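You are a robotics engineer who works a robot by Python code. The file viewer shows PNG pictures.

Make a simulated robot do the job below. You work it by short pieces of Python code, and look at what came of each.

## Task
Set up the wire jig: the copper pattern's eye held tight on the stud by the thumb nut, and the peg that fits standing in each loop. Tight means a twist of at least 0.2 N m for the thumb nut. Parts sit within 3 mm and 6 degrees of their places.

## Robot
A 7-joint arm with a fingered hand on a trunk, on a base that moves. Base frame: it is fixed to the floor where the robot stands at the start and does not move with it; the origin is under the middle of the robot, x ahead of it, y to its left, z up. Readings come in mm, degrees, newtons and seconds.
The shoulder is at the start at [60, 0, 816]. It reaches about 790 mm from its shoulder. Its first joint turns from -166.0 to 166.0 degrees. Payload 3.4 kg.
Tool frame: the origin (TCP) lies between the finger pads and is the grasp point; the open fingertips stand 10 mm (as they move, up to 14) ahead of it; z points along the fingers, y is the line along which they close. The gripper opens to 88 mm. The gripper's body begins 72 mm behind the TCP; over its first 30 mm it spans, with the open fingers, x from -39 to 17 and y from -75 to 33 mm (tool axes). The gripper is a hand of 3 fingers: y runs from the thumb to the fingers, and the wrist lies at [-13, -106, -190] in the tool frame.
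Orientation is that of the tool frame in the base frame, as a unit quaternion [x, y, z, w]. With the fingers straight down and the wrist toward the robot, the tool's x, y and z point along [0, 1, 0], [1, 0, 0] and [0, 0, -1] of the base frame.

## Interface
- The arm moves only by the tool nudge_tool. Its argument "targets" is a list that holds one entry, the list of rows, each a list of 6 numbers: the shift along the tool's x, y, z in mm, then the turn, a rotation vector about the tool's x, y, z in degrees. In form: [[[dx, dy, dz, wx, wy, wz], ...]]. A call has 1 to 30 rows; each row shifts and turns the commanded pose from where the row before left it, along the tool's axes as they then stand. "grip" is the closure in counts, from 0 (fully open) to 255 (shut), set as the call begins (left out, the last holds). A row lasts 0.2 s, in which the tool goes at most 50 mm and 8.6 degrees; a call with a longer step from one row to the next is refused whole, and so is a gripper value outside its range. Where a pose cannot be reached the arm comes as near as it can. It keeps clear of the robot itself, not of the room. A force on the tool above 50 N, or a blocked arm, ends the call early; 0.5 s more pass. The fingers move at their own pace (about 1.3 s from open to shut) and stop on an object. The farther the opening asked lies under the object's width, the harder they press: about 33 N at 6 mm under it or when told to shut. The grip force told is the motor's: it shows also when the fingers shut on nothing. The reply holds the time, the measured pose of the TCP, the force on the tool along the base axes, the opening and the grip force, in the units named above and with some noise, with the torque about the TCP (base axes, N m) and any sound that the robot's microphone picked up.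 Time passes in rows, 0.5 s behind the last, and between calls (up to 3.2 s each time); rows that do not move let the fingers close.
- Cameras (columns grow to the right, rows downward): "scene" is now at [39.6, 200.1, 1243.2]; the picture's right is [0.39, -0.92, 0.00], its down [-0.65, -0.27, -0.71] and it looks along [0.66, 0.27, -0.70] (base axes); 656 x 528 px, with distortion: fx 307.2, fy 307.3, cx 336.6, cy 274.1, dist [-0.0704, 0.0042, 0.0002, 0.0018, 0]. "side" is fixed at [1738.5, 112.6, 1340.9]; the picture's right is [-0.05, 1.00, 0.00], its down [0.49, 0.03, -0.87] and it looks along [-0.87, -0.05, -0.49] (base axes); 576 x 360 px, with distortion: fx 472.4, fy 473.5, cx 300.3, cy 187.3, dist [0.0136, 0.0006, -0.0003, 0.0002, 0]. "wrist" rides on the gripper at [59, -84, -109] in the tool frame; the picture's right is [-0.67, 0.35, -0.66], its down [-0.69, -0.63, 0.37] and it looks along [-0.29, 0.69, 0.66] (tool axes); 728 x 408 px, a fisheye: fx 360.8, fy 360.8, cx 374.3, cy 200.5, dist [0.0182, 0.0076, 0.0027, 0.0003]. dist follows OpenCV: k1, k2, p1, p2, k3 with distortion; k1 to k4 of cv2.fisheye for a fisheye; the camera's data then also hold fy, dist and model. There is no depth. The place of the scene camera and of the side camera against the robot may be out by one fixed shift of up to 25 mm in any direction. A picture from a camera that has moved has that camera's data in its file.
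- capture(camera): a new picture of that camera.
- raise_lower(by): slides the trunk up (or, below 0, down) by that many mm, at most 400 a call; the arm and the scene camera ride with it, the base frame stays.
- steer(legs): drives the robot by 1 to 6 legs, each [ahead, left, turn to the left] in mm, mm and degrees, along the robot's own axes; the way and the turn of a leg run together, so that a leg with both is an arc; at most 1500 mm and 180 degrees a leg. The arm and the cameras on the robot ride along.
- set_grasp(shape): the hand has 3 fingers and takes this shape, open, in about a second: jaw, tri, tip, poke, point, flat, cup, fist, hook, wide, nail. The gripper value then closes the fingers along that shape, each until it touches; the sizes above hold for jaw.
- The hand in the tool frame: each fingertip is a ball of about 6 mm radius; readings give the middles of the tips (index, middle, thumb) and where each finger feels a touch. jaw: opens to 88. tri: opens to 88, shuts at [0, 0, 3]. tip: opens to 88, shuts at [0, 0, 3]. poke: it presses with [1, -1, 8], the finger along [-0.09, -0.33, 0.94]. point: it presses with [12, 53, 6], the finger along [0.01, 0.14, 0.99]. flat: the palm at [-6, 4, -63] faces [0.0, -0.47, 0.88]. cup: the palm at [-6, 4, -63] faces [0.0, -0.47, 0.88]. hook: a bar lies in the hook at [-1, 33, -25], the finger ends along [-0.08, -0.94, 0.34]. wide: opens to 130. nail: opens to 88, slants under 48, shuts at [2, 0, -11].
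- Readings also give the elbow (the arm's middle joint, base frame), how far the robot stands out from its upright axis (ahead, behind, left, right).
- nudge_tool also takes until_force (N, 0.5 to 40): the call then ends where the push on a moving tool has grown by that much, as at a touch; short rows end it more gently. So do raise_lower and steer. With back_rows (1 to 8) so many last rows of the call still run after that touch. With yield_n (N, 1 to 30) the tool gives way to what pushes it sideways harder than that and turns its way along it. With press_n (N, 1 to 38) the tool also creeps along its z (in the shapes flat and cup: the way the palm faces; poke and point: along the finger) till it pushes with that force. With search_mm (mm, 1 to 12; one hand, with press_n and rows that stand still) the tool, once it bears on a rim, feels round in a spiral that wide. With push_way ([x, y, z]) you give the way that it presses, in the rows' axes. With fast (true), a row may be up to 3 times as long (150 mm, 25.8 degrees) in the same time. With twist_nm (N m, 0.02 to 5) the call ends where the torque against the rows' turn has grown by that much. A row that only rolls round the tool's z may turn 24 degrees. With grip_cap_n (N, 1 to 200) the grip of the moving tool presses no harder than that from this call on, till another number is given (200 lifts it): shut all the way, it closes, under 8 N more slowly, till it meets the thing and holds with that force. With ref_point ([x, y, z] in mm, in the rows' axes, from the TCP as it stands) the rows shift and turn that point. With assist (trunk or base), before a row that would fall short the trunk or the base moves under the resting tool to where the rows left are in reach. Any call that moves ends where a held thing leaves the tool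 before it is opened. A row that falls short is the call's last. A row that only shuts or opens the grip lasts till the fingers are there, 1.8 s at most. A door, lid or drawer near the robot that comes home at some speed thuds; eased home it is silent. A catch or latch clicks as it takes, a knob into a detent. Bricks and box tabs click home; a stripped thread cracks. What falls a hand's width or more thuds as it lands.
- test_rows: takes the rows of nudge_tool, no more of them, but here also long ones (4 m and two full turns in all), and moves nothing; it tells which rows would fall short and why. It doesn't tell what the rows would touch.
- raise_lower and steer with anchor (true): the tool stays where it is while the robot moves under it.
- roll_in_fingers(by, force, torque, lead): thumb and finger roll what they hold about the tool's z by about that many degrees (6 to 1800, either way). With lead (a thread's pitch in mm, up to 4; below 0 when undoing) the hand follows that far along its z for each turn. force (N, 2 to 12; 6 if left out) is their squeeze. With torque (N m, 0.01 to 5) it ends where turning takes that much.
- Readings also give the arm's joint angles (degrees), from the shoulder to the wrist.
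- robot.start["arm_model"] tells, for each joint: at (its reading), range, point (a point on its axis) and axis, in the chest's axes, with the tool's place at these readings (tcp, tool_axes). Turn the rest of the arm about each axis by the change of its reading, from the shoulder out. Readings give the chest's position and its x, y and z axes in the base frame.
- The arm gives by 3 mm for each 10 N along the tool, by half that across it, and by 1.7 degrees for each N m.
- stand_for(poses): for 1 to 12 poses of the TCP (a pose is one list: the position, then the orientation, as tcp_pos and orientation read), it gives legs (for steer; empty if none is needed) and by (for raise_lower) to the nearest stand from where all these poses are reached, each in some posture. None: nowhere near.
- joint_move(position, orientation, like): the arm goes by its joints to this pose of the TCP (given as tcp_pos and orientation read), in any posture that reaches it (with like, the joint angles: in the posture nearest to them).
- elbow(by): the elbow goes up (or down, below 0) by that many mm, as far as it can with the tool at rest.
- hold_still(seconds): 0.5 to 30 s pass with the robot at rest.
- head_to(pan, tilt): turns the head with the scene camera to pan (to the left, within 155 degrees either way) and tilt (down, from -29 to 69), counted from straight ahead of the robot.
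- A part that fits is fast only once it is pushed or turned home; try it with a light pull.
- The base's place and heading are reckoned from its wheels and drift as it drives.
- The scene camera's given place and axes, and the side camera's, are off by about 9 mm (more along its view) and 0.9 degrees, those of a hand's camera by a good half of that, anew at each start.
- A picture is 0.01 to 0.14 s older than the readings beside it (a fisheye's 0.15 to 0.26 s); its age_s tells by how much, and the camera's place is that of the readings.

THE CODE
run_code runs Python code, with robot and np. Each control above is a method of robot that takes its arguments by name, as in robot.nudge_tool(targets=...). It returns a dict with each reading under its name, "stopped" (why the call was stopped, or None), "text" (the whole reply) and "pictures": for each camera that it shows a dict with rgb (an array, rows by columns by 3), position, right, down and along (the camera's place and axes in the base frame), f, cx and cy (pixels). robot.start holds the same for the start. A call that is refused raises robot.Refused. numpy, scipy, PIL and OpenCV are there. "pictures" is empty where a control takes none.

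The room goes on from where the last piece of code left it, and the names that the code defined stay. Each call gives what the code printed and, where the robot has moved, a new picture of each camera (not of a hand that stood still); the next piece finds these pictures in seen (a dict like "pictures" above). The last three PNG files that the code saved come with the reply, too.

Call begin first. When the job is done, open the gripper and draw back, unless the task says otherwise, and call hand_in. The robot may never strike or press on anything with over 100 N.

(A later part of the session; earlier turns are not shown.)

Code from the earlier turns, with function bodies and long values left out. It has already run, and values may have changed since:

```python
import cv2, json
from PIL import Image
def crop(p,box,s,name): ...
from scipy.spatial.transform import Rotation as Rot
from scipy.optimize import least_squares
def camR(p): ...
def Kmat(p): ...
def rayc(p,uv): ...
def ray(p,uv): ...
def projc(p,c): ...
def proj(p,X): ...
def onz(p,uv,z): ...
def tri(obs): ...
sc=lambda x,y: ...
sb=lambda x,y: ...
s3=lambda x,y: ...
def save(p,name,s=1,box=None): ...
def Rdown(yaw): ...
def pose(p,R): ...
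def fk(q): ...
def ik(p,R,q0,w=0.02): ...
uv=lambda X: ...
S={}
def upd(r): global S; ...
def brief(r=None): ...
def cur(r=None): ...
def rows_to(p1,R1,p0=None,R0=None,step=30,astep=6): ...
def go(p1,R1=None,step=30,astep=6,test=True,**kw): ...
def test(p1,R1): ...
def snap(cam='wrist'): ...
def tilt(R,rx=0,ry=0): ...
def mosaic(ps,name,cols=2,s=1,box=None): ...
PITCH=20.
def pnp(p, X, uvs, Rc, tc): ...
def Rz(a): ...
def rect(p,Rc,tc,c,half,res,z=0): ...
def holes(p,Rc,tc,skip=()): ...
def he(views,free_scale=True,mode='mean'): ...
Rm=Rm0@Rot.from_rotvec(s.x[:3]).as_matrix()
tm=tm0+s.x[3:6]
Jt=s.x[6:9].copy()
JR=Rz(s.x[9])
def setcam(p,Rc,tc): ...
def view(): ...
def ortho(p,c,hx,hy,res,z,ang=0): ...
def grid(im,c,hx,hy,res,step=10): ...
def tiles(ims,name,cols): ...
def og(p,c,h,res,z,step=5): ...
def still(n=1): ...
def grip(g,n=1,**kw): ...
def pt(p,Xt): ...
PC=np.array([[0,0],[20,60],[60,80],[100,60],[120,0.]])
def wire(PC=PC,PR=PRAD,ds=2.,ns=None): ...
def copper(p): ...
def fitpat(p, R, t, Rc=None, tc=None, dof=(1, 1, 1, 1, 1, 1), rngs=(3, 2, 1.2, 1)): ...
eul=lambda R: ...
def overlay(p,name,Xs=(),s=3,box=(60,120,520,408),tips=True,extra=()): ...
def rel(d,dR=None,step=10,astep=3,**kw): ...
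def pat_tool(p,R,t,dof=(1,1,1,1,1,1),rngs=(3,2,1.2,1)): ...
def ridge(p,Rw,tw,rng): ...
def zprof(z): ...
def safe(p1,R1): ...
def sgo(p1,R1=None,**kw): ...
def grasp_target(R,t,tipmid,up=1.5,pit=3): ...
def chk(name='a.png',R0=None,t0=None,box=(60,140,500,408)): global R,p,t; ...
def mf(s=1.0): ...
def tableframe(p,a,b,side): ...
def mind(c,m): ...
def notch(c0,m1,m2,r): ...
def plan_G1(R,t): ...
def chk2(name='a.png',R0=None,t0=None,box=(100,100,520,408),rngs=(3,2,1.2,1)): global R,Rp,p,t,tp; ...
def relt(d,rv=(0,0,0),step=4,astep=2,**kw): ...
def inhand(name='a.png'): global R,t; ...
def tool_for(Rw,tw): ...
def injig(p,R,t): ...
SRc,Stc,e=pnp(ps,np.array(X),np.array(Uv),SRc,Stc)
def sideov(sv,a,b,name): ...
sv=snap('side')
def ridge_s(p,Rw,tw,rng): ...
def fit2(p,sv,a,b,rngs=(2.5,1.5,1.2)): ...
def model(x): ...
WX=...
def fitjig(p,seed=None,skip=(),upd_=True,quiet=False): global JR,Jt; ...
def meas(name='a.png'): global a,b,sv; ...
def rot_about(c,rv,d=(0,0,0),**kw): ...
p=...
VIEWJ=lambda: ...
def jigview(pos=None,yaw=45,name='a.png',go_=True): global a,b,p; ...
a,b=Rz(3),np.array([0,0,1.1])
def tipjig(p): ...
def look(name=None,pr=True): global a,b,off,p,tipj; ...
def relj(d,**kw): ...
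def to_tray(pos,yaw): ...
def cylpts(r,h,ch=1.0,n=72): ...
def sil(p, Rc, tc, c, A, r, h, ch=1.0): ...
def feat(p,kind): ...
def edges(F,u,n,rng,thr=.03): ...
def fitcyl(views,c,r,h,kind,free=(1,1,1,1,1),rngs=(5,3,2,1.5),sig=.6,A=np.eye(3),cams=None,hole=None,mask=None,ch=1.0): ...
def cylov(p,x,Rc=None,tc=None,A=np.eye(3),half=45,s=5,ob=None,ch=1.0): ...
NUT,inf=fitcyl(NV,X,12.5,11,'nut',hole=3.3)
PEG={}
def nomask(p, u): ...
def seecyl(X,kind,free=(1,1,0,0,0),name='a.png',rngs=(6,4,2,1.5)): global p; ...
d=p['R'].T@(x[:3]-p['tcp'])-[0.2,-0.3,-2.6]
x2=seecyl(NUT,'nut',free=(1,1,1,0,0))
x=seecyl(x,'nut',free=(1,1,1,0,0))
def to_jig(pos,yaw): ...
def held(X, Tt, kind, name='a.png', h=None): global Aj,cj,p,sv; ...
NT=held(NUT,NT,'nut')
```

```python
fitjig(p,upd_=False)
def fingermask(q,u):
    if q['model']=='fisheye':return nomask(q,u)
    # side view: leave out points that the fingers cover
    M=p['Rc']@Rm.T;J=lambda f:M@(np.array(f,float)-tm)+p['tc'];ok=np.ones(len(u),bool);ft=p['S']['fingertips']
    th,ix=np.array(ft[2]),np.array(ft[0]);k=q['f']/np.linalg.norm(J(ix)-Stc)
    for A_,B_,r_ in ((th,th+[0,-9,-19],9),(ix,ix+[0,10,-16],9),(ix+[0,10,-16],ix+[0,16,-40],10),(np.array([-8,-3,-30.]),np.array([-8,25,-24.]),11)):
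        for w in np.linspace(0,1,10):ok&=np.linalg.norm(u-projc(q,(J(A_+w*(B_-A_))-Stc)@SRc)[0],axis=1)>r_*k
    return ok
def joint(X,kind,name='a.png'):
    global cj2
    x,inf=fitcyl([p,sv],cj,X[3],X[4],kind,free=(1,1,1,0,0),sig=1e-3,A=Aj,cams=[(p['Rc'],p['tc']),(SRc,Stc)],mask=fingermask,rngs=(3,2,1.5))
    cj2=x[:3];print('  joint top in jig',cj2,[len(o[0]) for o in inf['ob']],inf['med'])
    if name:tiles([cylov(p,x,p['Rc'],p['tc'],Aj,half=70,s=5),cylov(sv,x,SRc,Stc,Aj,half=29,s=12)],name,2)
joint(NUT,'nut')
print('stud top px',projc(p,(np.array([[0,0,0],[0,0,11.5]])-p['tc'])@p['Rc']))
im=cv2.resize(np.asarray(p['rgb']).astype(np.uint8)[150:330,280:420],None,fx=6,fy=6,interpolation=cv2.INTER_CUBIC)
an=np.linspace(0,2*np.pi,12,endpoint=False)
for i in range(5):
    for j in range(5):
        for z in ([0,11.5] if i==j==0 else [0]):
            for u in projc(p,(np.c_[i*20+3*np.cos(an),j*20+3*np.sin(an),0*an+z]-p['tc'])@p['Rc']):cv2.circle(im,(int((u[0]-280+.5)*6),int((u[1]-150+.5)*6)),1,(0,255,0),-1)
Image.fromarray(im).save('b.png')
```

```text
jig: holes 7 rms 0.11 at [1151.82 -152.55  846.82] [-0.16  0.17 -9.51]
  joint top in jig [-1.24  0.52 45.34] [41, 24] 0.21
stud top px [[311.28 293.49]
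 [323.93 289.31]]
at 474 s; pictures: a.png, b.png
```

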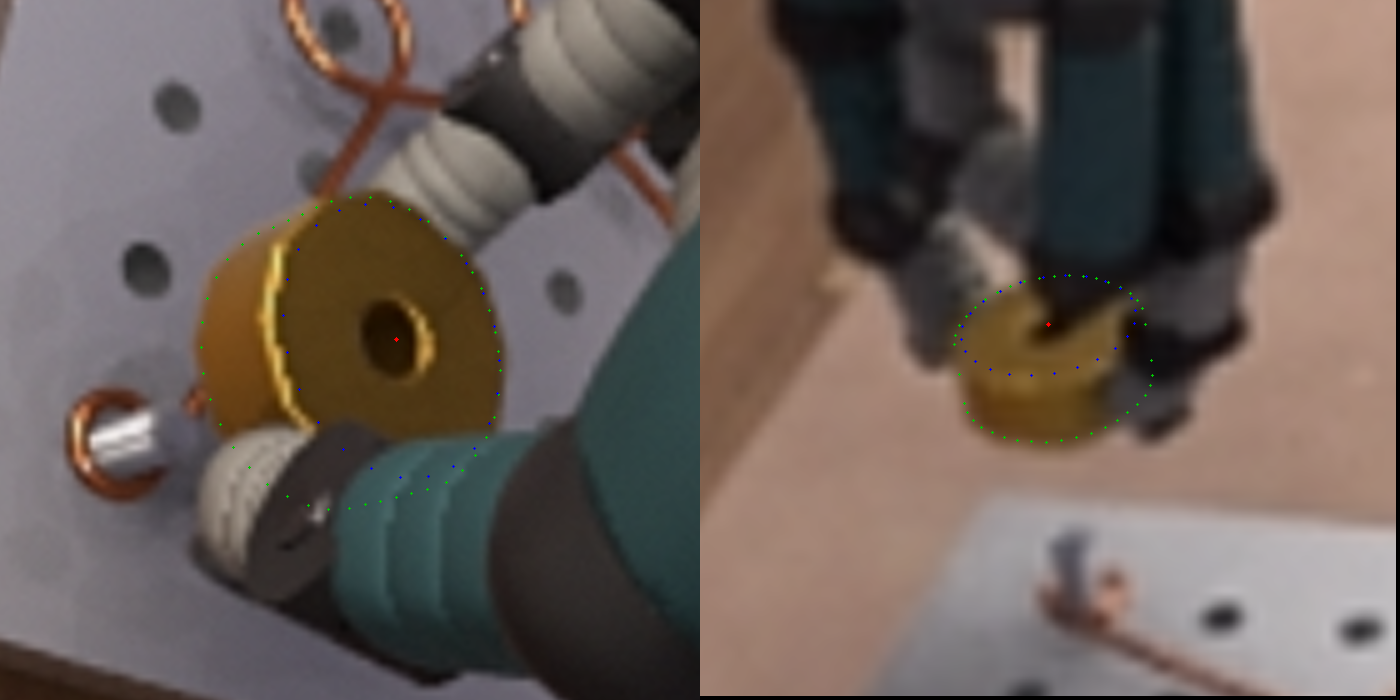

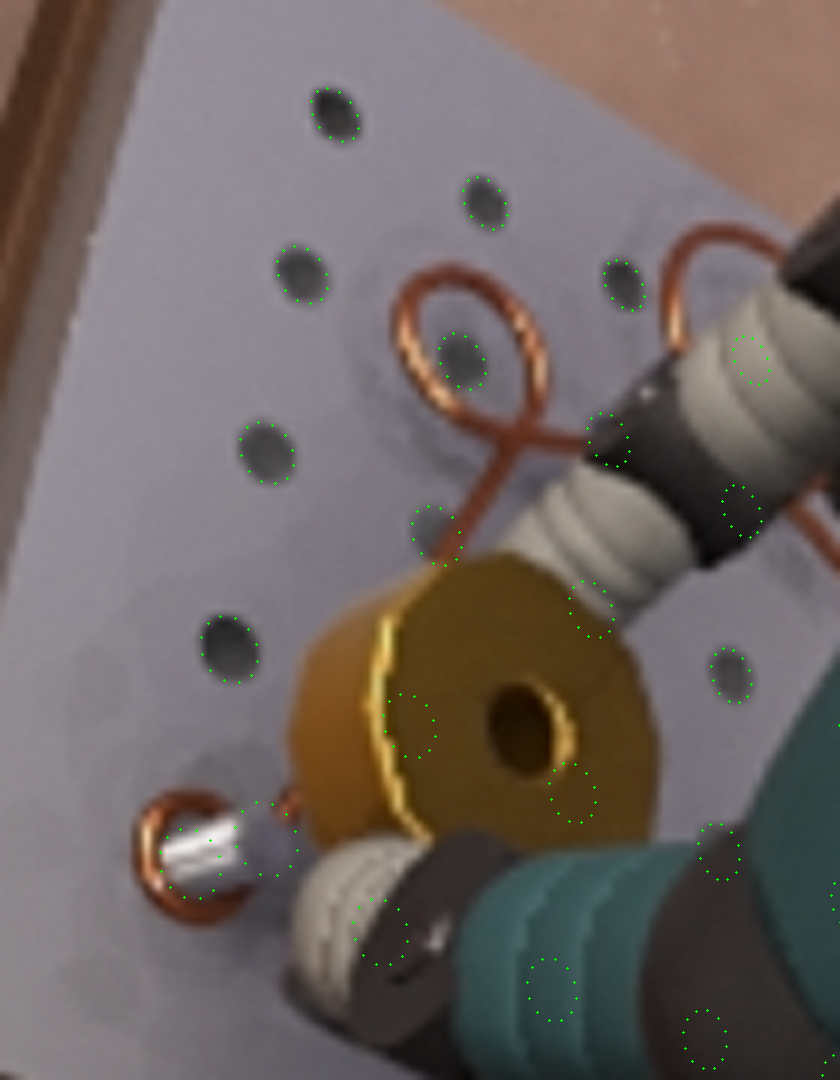

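```python
relj((1.15,-0.55,-12),step=3,until_force=3);NT=held(NUT,NT,'nut',None);joint(NUT,'nut')
for i in range(3):
    e=(cj2[:2]+cj[:2])/2+[0.2,0.1]
    if np.linalg.norm(e)<0.35:break
    relj((-e[0],-e[1],-0.5),step=.5);NT=held(NUT,NT,'nut',None);joint(NUT,'nut')
F0=mf(1.5);print(F0)
r=relj((0,0,-14),step=.7,until_force=2);print(r['text'].split('\n')[-1]);NT=held(NUT,NT,'nut',None);joint(NUT,'nut');print(S['text'])
```

```text
top in tool [ 0.42  0.08 -2.19] 62 0.27 | top in jig [ 0.16  0.42 33.45] tool axis [-0.001, -0.008, 1.0] w 19.8 gf 5.8 F [0.03, -0.1, -0.59]
  joint top in jig [ 0.21  0.38 33.43] [41, 23] 0.21
  top in tool [ 0.38  0.19 -2.08] 64 0.25 | top in jig [ 0.59 -0.26 32.46] tool axis [-0.001, -0.008, 1.0] w 19.8 gf 6.3 F [0.15, -0.04, -0.67]
  joint top in jig [ 0.39 -0.49 32.78] [41, 23] 0.21
  top in tool [ 0.37  0.14 -2.11] 61 0.22 | top in jig [-1.14 -0.15 33.9 ] tool axis [0.001, 0.003, 1.0] w 19.8 gf 6.0 F [0.17, 0.25, -0.46]
  joint top in jig [-0.14  0.6  32.53] [41, 25] 0.37
  top in tool [ 0.34  0.16 -2.07] 64 0.22 | top in jig [-1.13 -0.12 33.66] tool axis [0.001, 0.001, 1.0] w 19.8 gf 6.5 F [-0.03, -0.12, -0.77]
  joint top in jig [-0.27  0.47 32.49] [41, 25] 0.33
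[-0.24  0.18 -0.43]
STOPPED stopped in row 15: the force on the tool changed by as much as was asked; the commanded pose now lies on the row's line, as far along as the tool got
stopped in row 15: the force on the tool changed by as much as was asked; the commanded pose now lies on the row's line, as far along as the tool got
  top in tool [ 0.65 -0.3  -2.58] 58 0.24 | top in jig [-0.48 -0.63 22.57] tool axis [0.004, -0.006, 1.0] w 23.5 gf 5.7 F [-0.28, -1.63, -2.3]
  joint top in jig [-0.44 -0.6  22.57] [40, 24] 0.3
clock: 485.1
tcp_pos: [1151.0, -153.3, 865.8]
orientation: [0.255, 0.967, 0.001, -0.002]
force: [-0.7, -0.7, -0.2]
mean force: [-0.28, -1.63, -2.3]
moment: [0.0, 0.02, 0.01]
grip_width: 23.5
gripper_force: 5.7
shape: tip
fingertips: [[0.9, 16.1, 2.8], [-7.5, -1.4, -49.0], [-0.2, -15.9, 2.1]]
touch: [[-0.6, 12.9, 2.4], -, [0.4, -11.4, 1.8]]
joint angles: [93.1, 26.9, 37.5, 118.7, 36.5, 13.1, -75.3]
elbow: [927.8, -393.6, 1268.3]
trunk travel left (down, up): [-520.0, 70.0]
robot x, y, heading: [776.0, -446.5, 81.7]
stands out: [383.0, 277.0, 280.0, 362.0]
chest position: [774.8, -446.0, 1046.9]
chest axes: [[0.1443, 0.9895, 0.0008], [-0.9895, 0.1443, 0.0001], [0.0, -0.0008, 1.0]]
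head pan, tilt: [-0.1, 60.1]
at 485 s; pictures: scene, wrist, side, a.png
```

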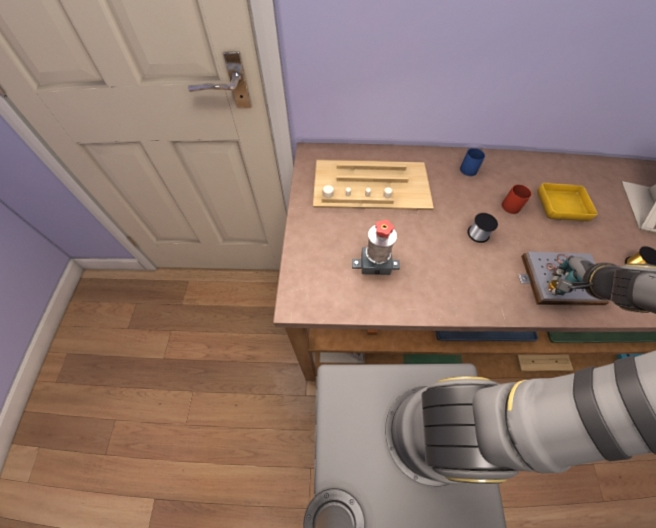

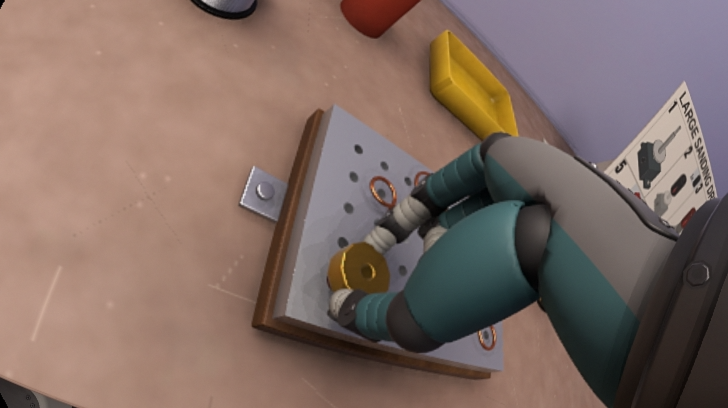

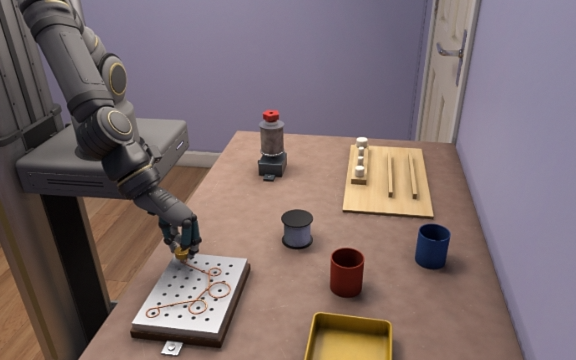

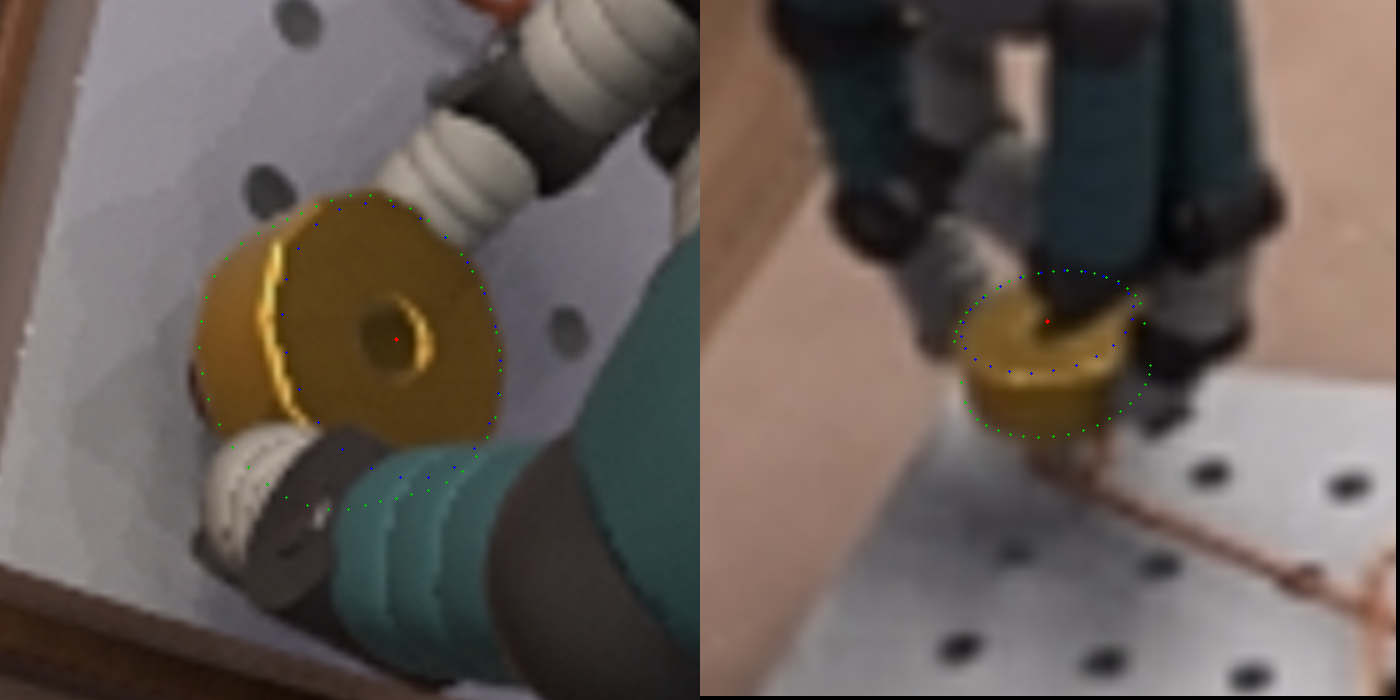

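```python
r=upd(robot.roll_in_fingers(by=360,force=5,torque=0.05,lead=1.0));print(r['text'])
NT=held(NUT,NT,'nut',None);joint(NUT,'nut')
```

```text
clock: 505.6
tcp_pos: [1150.5, -154.1, 866.2]
orientation: [0.255, 0.967, 0.001, -0.002]
force: [-1.5, -0.2, -1.1]
moment: [-0.01, -0.02, 0.01]
grip_width: 30.1
gripper_force: 0.0
shape: tip
fingertips: [[6.7, 19.6, 3.1], [-6.6, -2.8, -43.3], [-7.4, -18.9, 2.3]]
joint angles: [93.1, 27.0, 37.4, 118.6, 36.4, 13.1, -75.4]
elbow: [927.5, -394.7, 1266.2]
trunk travel left (down, up): [-520.0, 70.0]
robot x, y, heading: [776.0, -446.5, 81.7]
stands out: [387.0, 277.0, 280.0, 362.0]
chest position: [774.8, -445.9, 1046.8]
chest axes: [[0.1443, 0.9895, 0.0006], [-0.9895, 0.1443, 0.0001], [0.0, -0.0006, 1.0]]
head pan, tilt: [-0.1, 60.1]
fingers rolled: 357.0
strokes: 10
  top in tool [ 0.93 -0.21 -0.83] 86 0.2 | top in jig [-0.46 -0.33 21.  ] tool axis [0.0, -0.007, 1.0] w 31.9 gf 0.1 F [-0.06, -0.05, -0.23]
  joint top in jig [ 0.14  0.06 20.23] [64, 32] 0.28
at 506 s; pictures: scene, wrist, side, a.png
```

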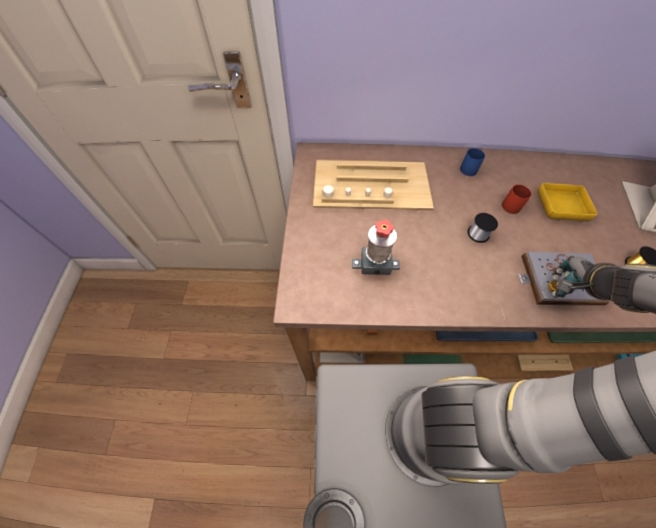

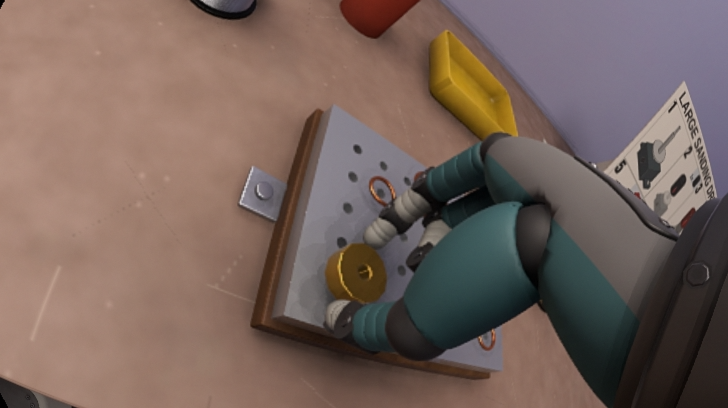

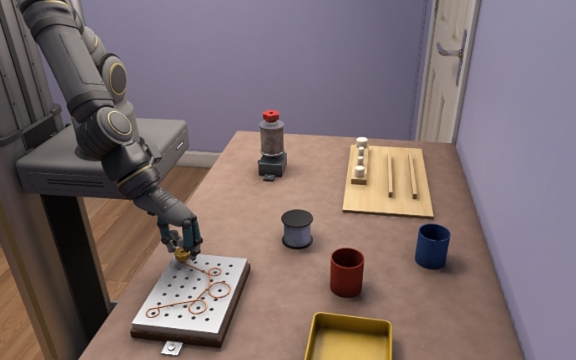

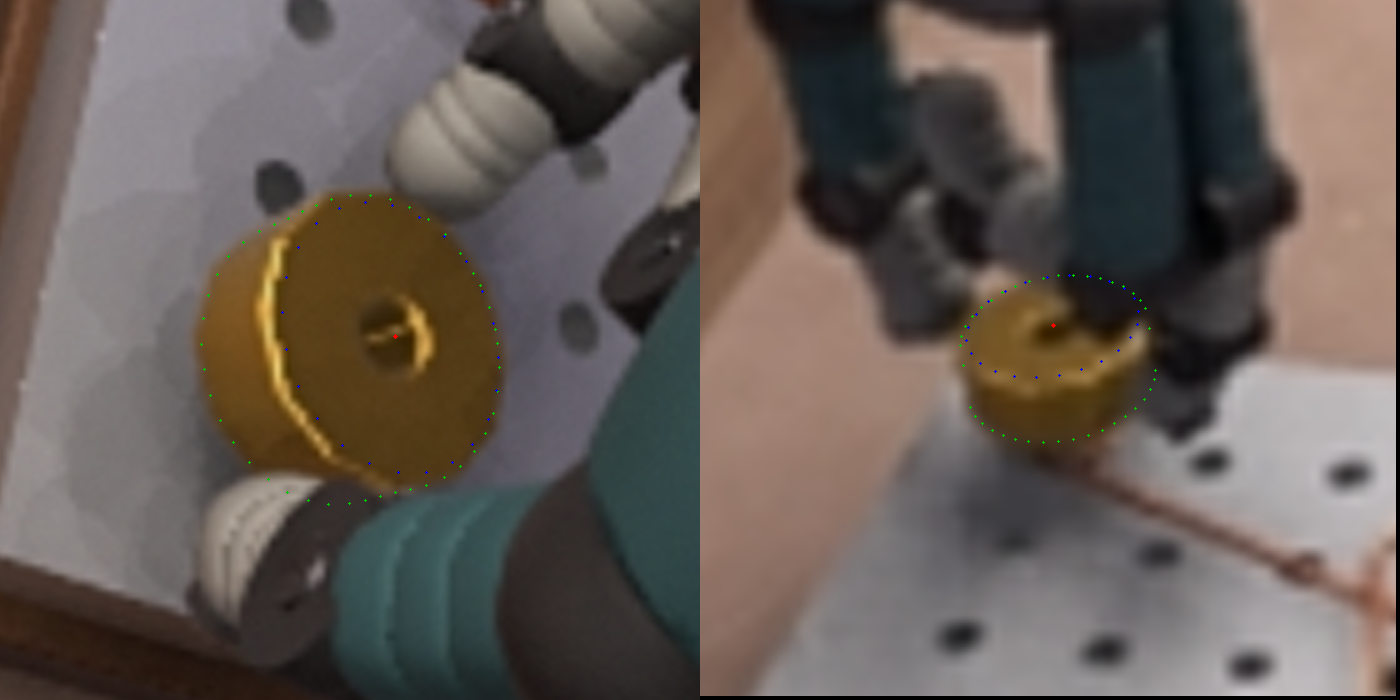

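```python
def nutstate(name='a.png'):
    global p,sv,a,b,NZ,tcpj
    p=view();fitjig(p,quiet=True);sv=snap('side')
    x,inf=fitcyl([p],[0,0,NZ],NUT[3],NUT[4],'nut',free=(0,0,1,0,0),sig=1e-3,cams=[(p['Rc'],p['tc'])],hole=3.3,mask=nomask,rngs=(5,3,1.5));NZ=x[2]
    tcpj=p['Rc']@(Rm.T@(-tm))+p['tc']
    a,b,i2=fitpat(p,a,b,p['Rc'],p['tc'],dof=(1,1,0,0,0,1),rngs=(3,1.5,1))
    off=(np.c_[PC,np.zeros(5)]@a.T+b)[:,:2]-PC
    print('  nut top %.2f'%NZ,inf['med'],'tcp in jig',tcpj,'| pattern yaw %.2f'%eul(a)[2],'eye',off[0],'L1',off[1],'L4',off[4],i2['n'],i2['med'],'F',S.get('mean force'),'M',S['moment'])
    if name:tiles([cylov(p,x,p['Rc'],p['tc'],half=100,s=4),cylov(sv,x,SRc,Stc,half=66,s=6)],name,2)
def short(r): print([l for l in r['text'].split('\n') if not l.startswith(('tcp_pos','orient','joint','elbow','trunk','robot','stands','chest','head','shape','fingertips','clock'))])
NZ=20.4;nutstate(None)
relj((-tcpj[0],-tcpj[1],NZ-2.8-tcpj[2]),step=1)
r=upd(robot.roll_in_fingers(by=360,force=5,torque=0.04,lead=1.25));short(r);nutstate()
```

```text
nut top 20.59 0.23 tcp in jig [ 0.91 -0.34 19.88] | pattern yaw -0.37 eye [-0.09  0.3 ] L1 [0.3  0.17] L4 [-0.09 -0.48] 46 0.13 F [0.04, -0.1, 0.59] M [0.01, -0.02, 0.02]
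['force: [0.2, -0.3, 0.2]', 'mean force: [0.29, 0.27, 0.13]', 'moment: [-0.03, 0.02, -0.04]', 'grip_width: 30.6', 'gripper_force: 0.0', 'fingers rolled: 42.0', 'strokes: 1', 'stopped: the twist at the wrist rose to the torque asked for']
  nut top 20.38 0.3 tcp in jig [-0.2  -0.17 17.1 ] | pattern yaw -0.62 eye [-0.57  0.26] L1 [0.08 0.04] L4 [-0.58 -1.04] 45 0.26 F [0.07, 0.29, 0.32] M [-0.01, 0.0, 0.02]
at 513 s; pictures: scene, wrist, side, a.png
```

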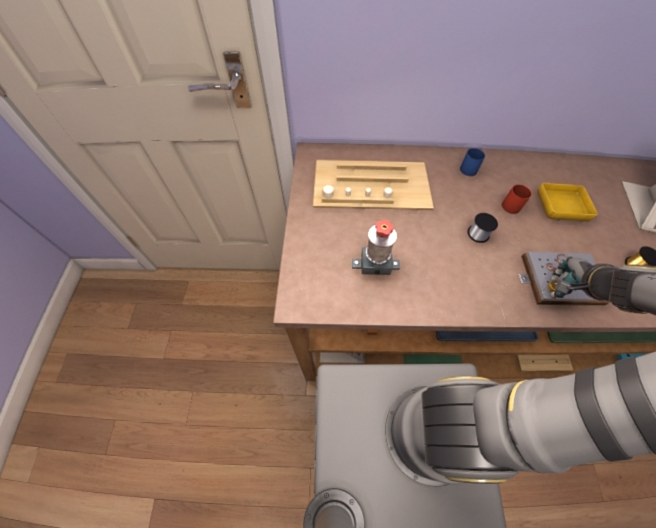

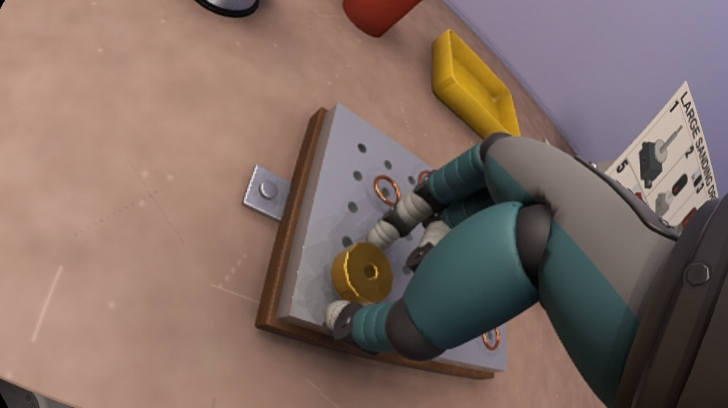

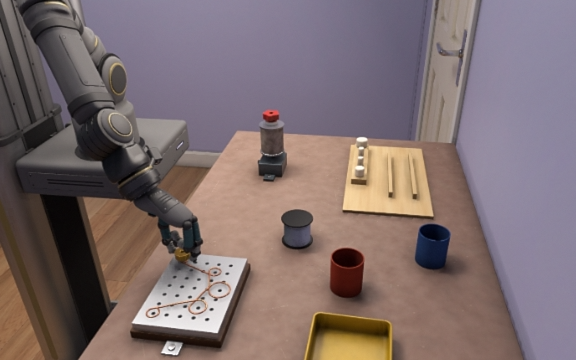

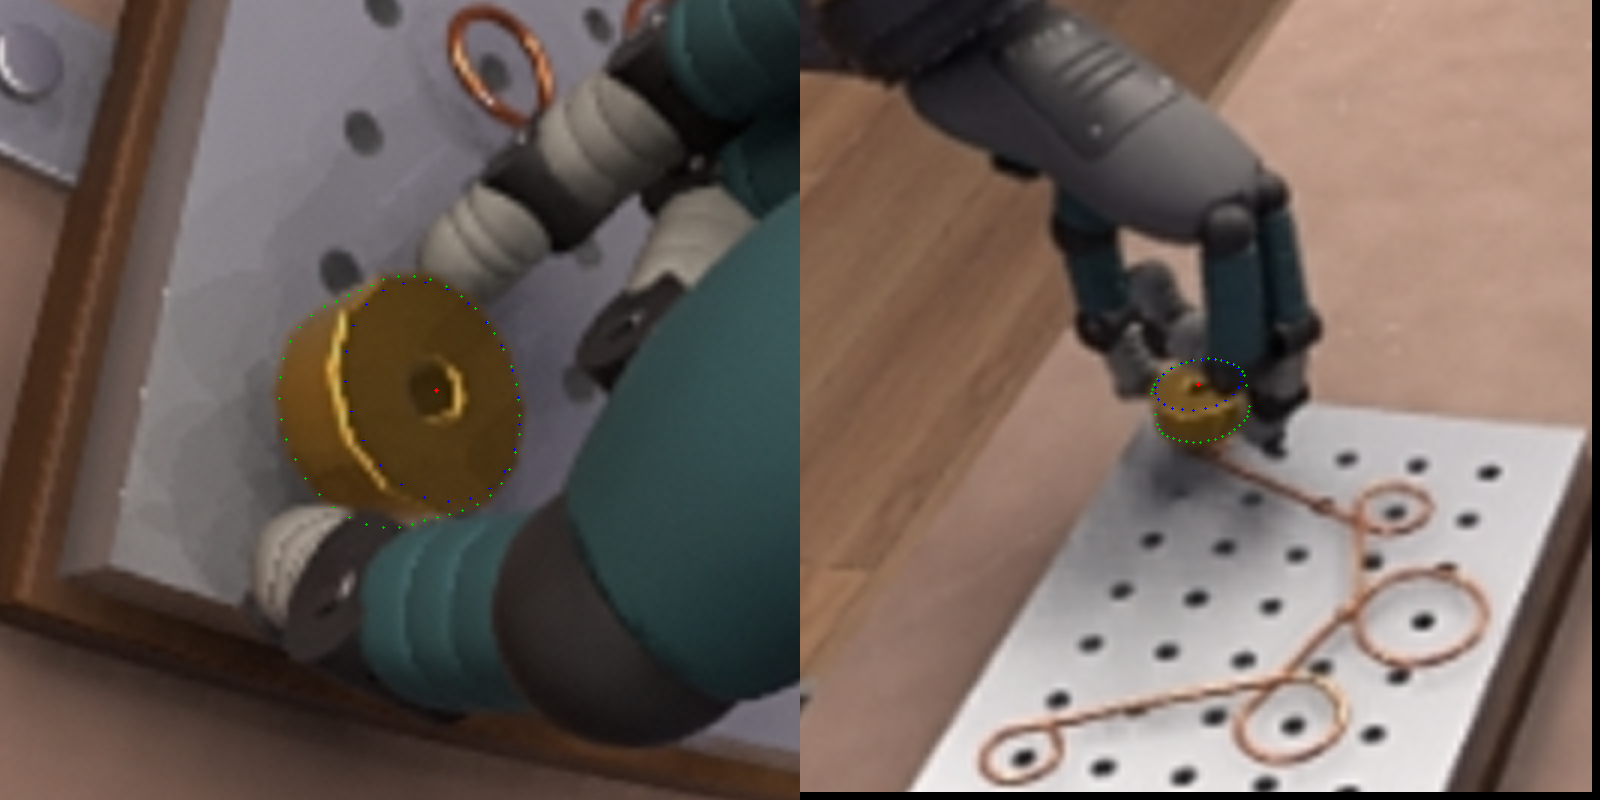

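```python
JYAW=-9.5
def fitjig(p,seed=None,skip=(),upd_=True,quiet=False):
    global JR,Jt
    Rc0=Rz(JYAW).T@camR(p);Rc,tc=Rc0,Rz(JYAW).T@(p['position']-Jt)
    def solve(X,uvs,tc):
        f=lambda x:np.r_[(projc(p,(X-x[3:])@(Rot.from_rotvec(x[:3]).as_matrix()@Rc0))-uvs).ravel()/.15,np.degrees(x[:3])/.2]
        s=least_squares(f,np.r_[0,0,0,tc],loss='soft_l1',f_scale=1.5,x_scale=[.005]*3+[1]*3);return Rot.from_rotvec(s.x[:3]).as_matrix()@Rc0,s.x[3:],s.fun[:-3].reshape(-1,2)*.15
    for it in range(2):
        H=holes(p,Rc,tc,skip);X=np.array([[i*PITCH,j*PITCH,0] for i,j in H]);uvs=np.array([h[0] for h in H.values()])
        Rc,tc,e=solve(X,uvs,tc);ok=np.linalg.norm(e,axis=1)<0.45
        if ok.sum()>=4:Rc,tc,e=solve(X[ok],uvs[ok],tc)
    p['Rc'],p['tc']=Rc,tc;Rj=camR(p)@Rc.T;tj=p['position']-Rj@tc;p['nh']=len(e)
    if not quiet:print('  jig: holes',len(e),'rms',np.sqrt((e**2).mean()).round(2),'at',tj,eul(Rj))
    if upd_:c=tj+Rj@[40,50,0];JR=Rz(JYAW);Jt=c-JR@[40,50,0]
    return Rc,tc
SA=np.array([-.26,.28,-.42])
def sidepat(sv):
    global SA
    for it in range(3):
        i,u,n=ridge_s(sv,SRc.T@Rz(SA[2]),SRc.T@(np.r_[SA[:2],1.1]-Stc),2)
        s=least_squares(lambda x:((projc(sv,(WX[i]@Rz(x[2]).T+[x[0],x[1],1.1]-Stc)@SRc)-u)*n).sum(1),SA,loss='cauchy',f_scale=.3);SA=s.x
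    print('  side: eye',SA[:2],'yaw %.2f'%SA[2],'L4',(Rz(SA[2])@[120,0,0])[:2]+SA[:2]-[120,0],len(i))
sidepat(sv)
r=upd(robot.roll_in_fingers(by=360,force=5,torque=0.07,lead=1.25));short(r);nutstate();sidepat(sv)
```

```text
side: eye [0.42 0.44] yaw -0.54 L4 [ 0.42 -0.7 ] 116
['force: [-1.1, -0.3, 0.1]', 'mean force: [0.59, 1.07, 0.12]', 'moment: [0.0, 0.01, 0.01]', 'grip_width: 19.2', 'gripper_force: 0.1', 'fingers rolled: 363.0', 'strokes: 11']
  nut top 19.36 0.48 tcp in jig [-0.91 -1.29 17.53] | pattern yaw -0.17 eye [0.57 0.08] L1 [0.75 0.02] L4 [ 0.57 -0.28] 41 0.36 F [0.27, -0.04, 0.02] M [-0.01, 0.02, 0.03]
  side: eye [0.42 0.44] yaw -0.55 L4 [ 0.41 -0.71] 116
at 538 s; pictures: scene, wrist, side, a.png
```

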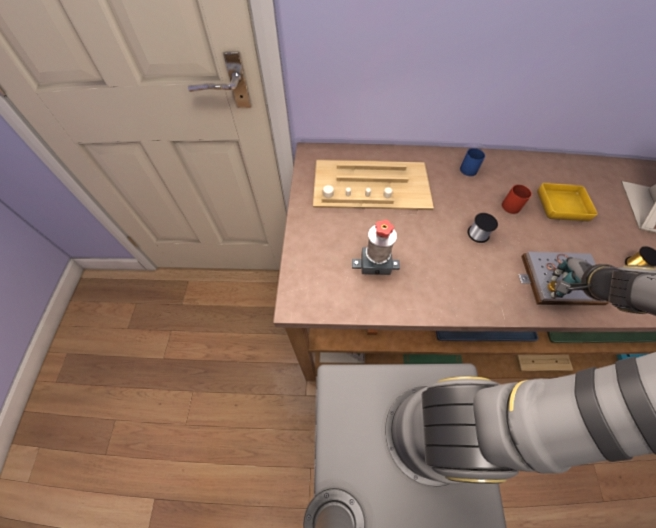

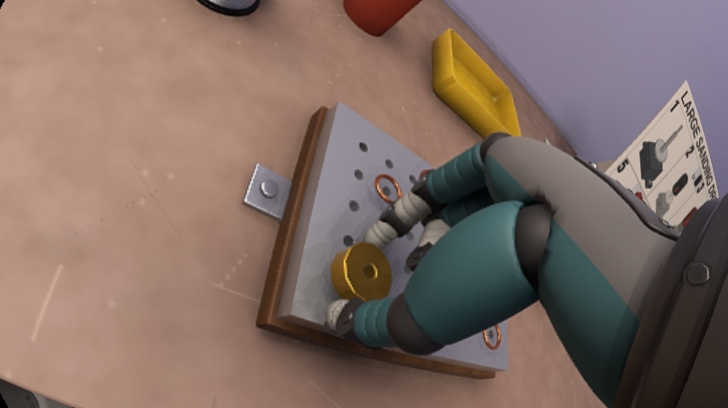

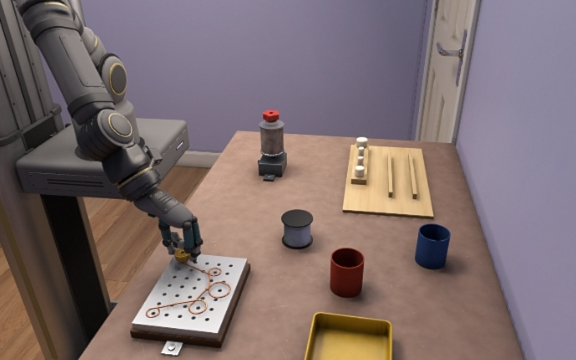

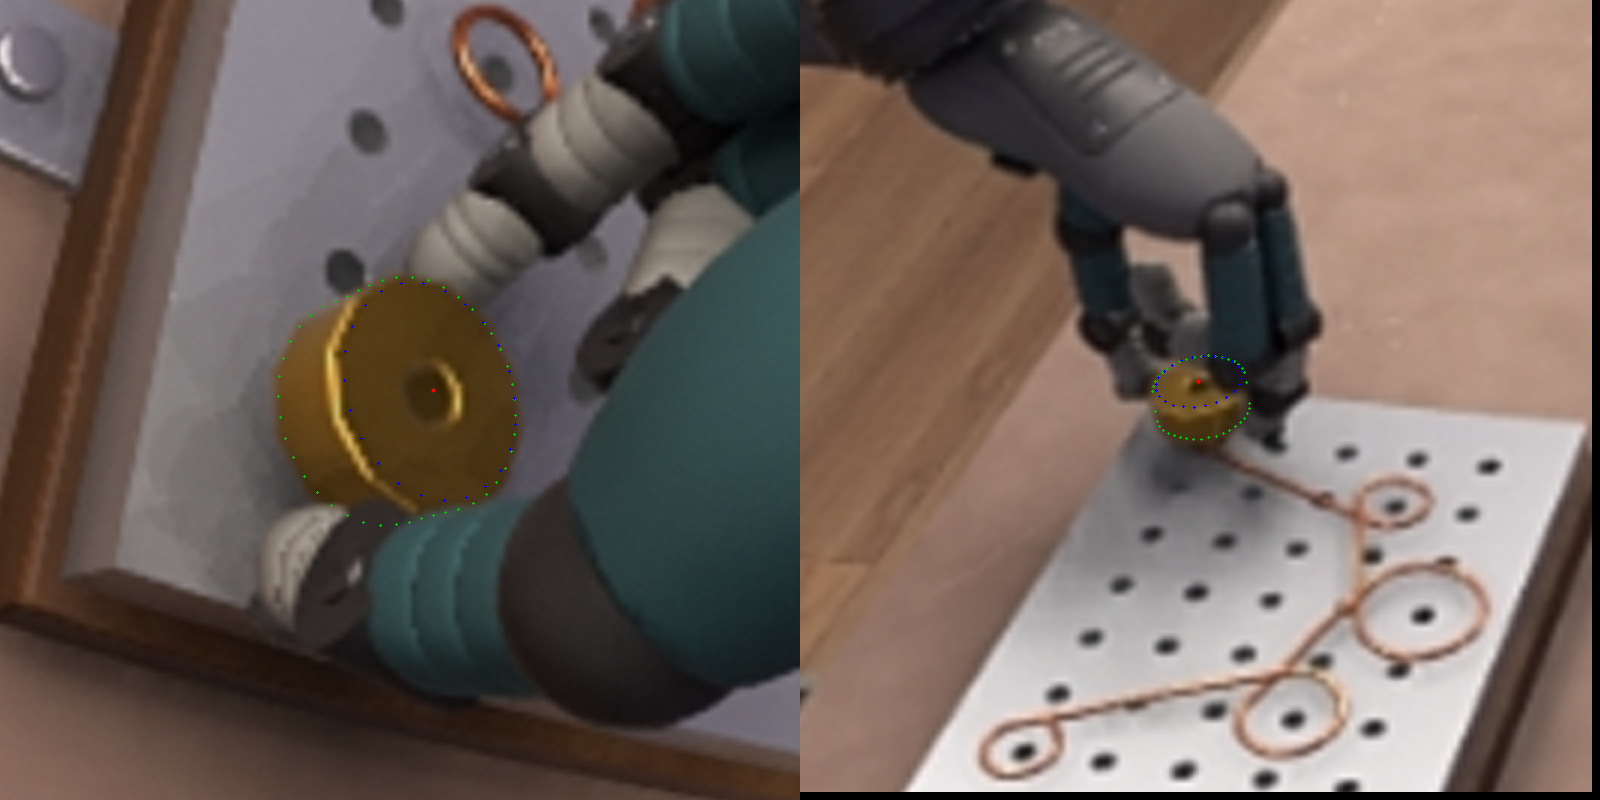

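```python
def sidenut():
    x,inf=fitcyl([sv],[0,0,NZ],NUT[3],NUT[4],'nut',free=(0,0,1,0,0),sig=1e-3,cams=[(SRc,Stc)],mask=fingermask,rngs=(3,1.5));print('  side nut top %.2f'%x[2]);return x[2]
sidenut()
for k in range(4):
    d=np.array([-tcpj[0]*.5,-tcpj[1]*.5,NZ-3.0-tcpj[2]]);relj(d,step=1)
    r=upd(robot.roll_in_fingers(by=360,force=5,torque=0.07,lead=1.25));short(r);nutstate();sidenut();sidepat(sv)
    if 'stopped:' in r['text'] or abs(SA[2]+.55)>.2:break
```

```text
side nut top 17.64
['force: [-0.6, 0.4, -0.1]', 'mean force: [-0.78, -0.96, 0.01]', 'moment: [0.01, -0.06, -0.02]', 'grip_width: 27.1', 'gripper_force: 0.0', 'fingers rolled: 358.0', 'strokes: 10']
  nut top 18.05 0.3 tcp in jig [-0.46  0.11 14.75] | pattern yaw -0.42 eye [0.43 0.24] L1 [0.87 0.09] L4 [ 0.43 -0.64] 36 0.13 F [-0.21, 0.21, 0.11] M [-0.02, -0.02, 0.0]
  side nut top 16.96
  side: eye [0.43 0.52] yaw -0.69 L4 [ 0.42 -0.92] 115
['force: [-0.3, -0.1, 0.4]', 'moment: [0.0, 0.02, -0.01]', 'grip_width: 43.9', 'gripper_force: 0.0', 'fingers rolled: 104.0', 'strokes: 3', 'stopped: the twist at the wrist rose to the torque asked for']
  nut top 17.73 0.35 tcp in jig [-0.73  0.13 15.28] | pattern yaw -0.76 eye [0.03 0.24] L1 [ 0.83 -0.03] L4 [ 0.02 -1.36] 34 0.19 F [-0.21, 0.31, 0.25] M [-0.02, 0.01, 0.0]
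  side nut top 16.99
  side: eye [0.47 0.55] yaw -0.85 L4 [ 0.46 -1.23] 115
at 582 s; pictures: scene, wrist, side, a.png
```

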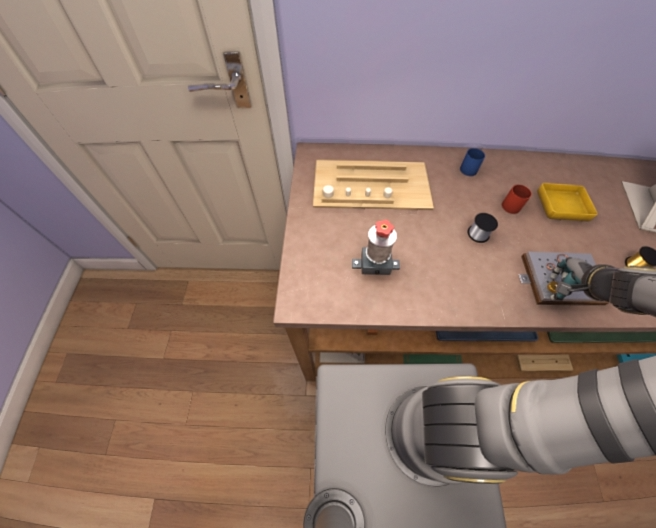

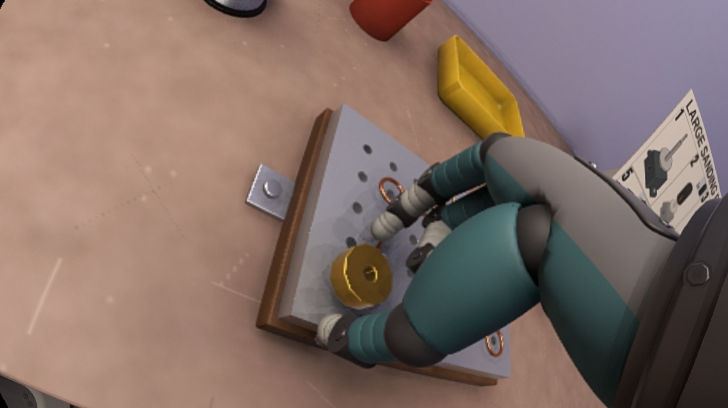

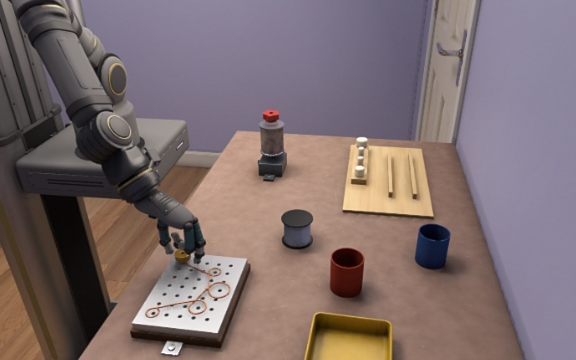

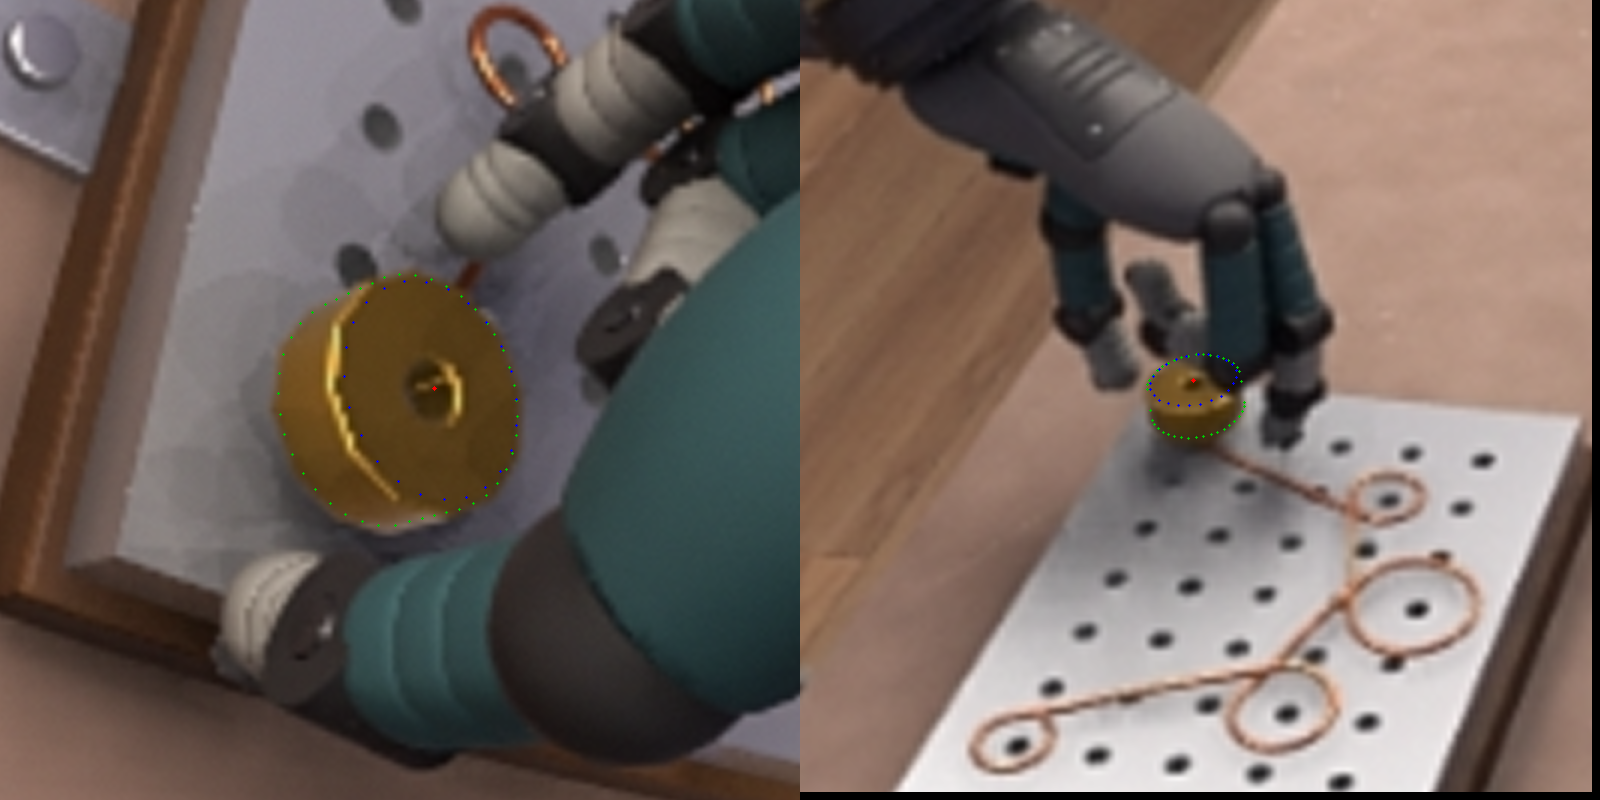

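```python
rel((0,0,40),step=8)
a,b=Rz(-.7),np.array([-.2,.3,1.1]);jigview();sidepat(snap('side'))
x,inf=fitcyl([p],[0,0,NZ],NUT[3],NUT[4],'nut',free=(1,1,1,0,0),sig=1e-3,cams=[(p['Rc'],p['tc'])],hole=3.3,rngs=(5,3,1.5));print(x)
```

```text
jig: holes 25 rms 0.1 at [1151.18 -152.4   845.31] [-0.02  0.02 -9.46]
  flat: yaw -0.68 n 142 0.09 offsets [[-0.22, 0.32], [0.5, 0.07], [0.73, -0.41], [0.49, -0.88], [-0.22, -1.11]] | free: [-0.22  0.53  0.89] [-0.27 -0.19 -0.78] 0.08
  side: eye [0.43 0.55] yaw -0.85 L4 [ 0.42 -1.22] 115
[-0.23 -0.06 19.72 12.45 10.87]
at 585 s; pictures: scene, wrist, side, a.png
```

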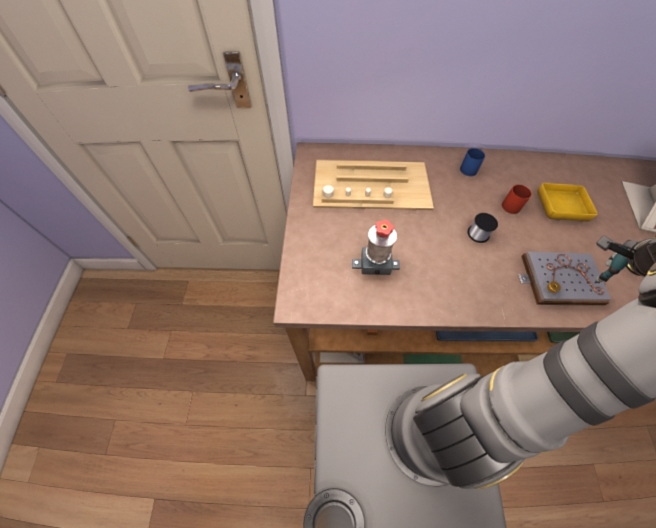

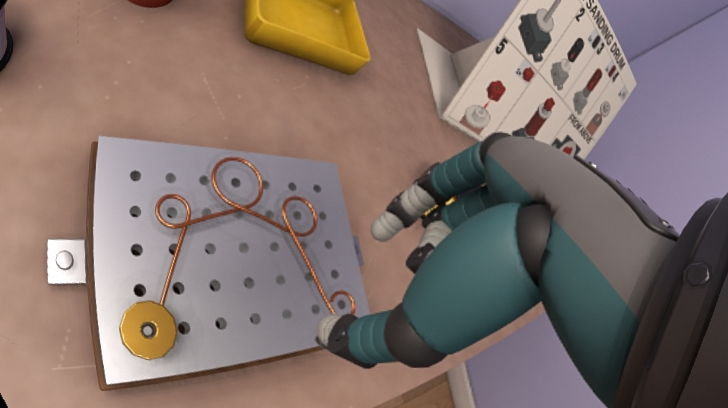

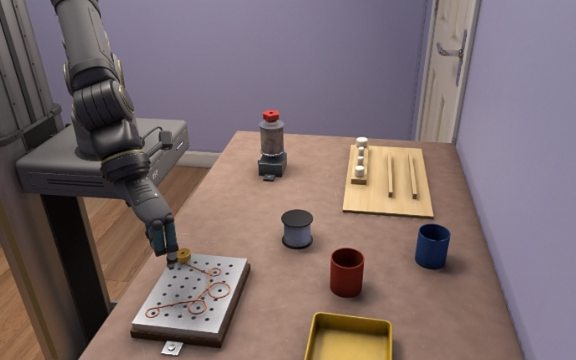

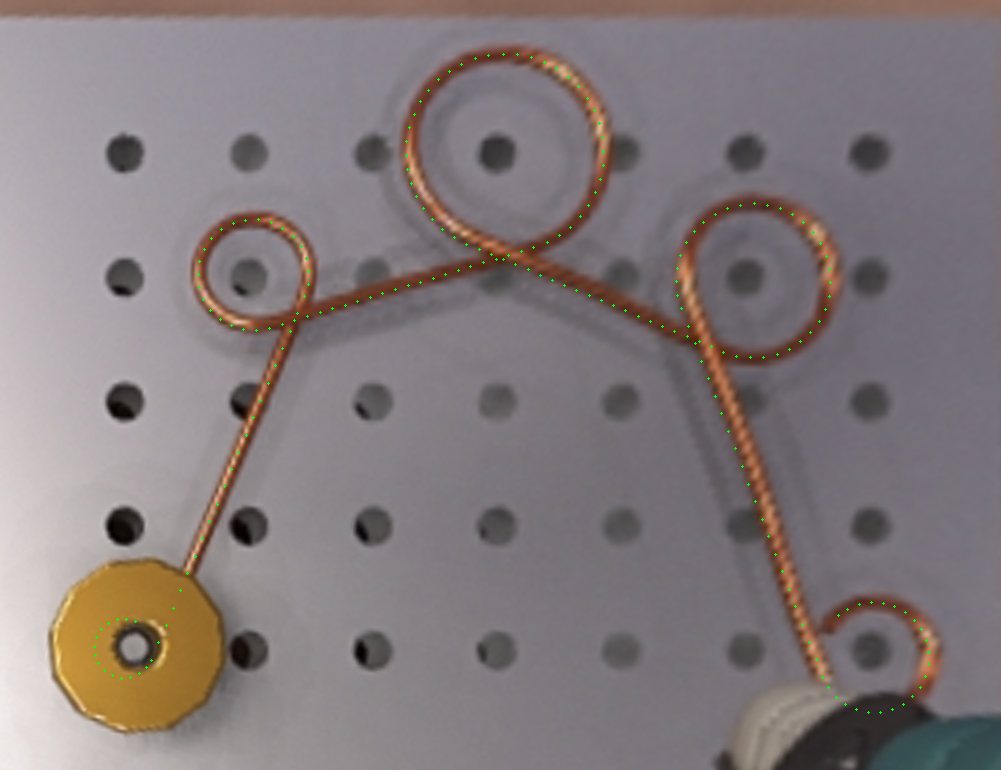

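```python
import inspect
print(PC, NUT, PEG, Jt, JYAW)
jigview(go_=False)
sv=snap('side');Image.fromarray(sv['rgb']).resize((1152,720),Image.LANCZOS).save('b.png')
Image.fromarray(p['rgb']).save('c.png')
```

```text
[[  0.   0.]
 [ 20.  60.]
 [ 60.  80.]
 [100.  60.]
 [120.   0.]] [697.16 254.39 844.94  12.45  10.87] {'A': array([695.29, 200.44, 861.8 ,  13.91,  18.02]), 'B': array([746.42, 191.7 , 861.19,   6.83,  17.66]), 'C': array([797.67, 183.14, 862.66,   6.69,  18.65]), 'D': array([848.61, 174.74, 862.66,  10.4 ,  17.39])} [1151.15 -152.36  845.29] -9.5
  jig: holes 24 rms 0.11 at [1151.19 -152.35  845.34] [-0.02  0.04 -9.53]
  flat: yaw -0.64 n 136 0.08 offsets [[-0.16, 0.28], [0.51, 0.06], [0.73, -0.39], [0.5, -0.83], [-0.16, -1.05]] | free: [-0.2   0.45  0.88] [-0.21 -0.24 -0.73] 0.07
at 586 s; pictures: scene, wrist, side, a.png, b.png, c.png
```

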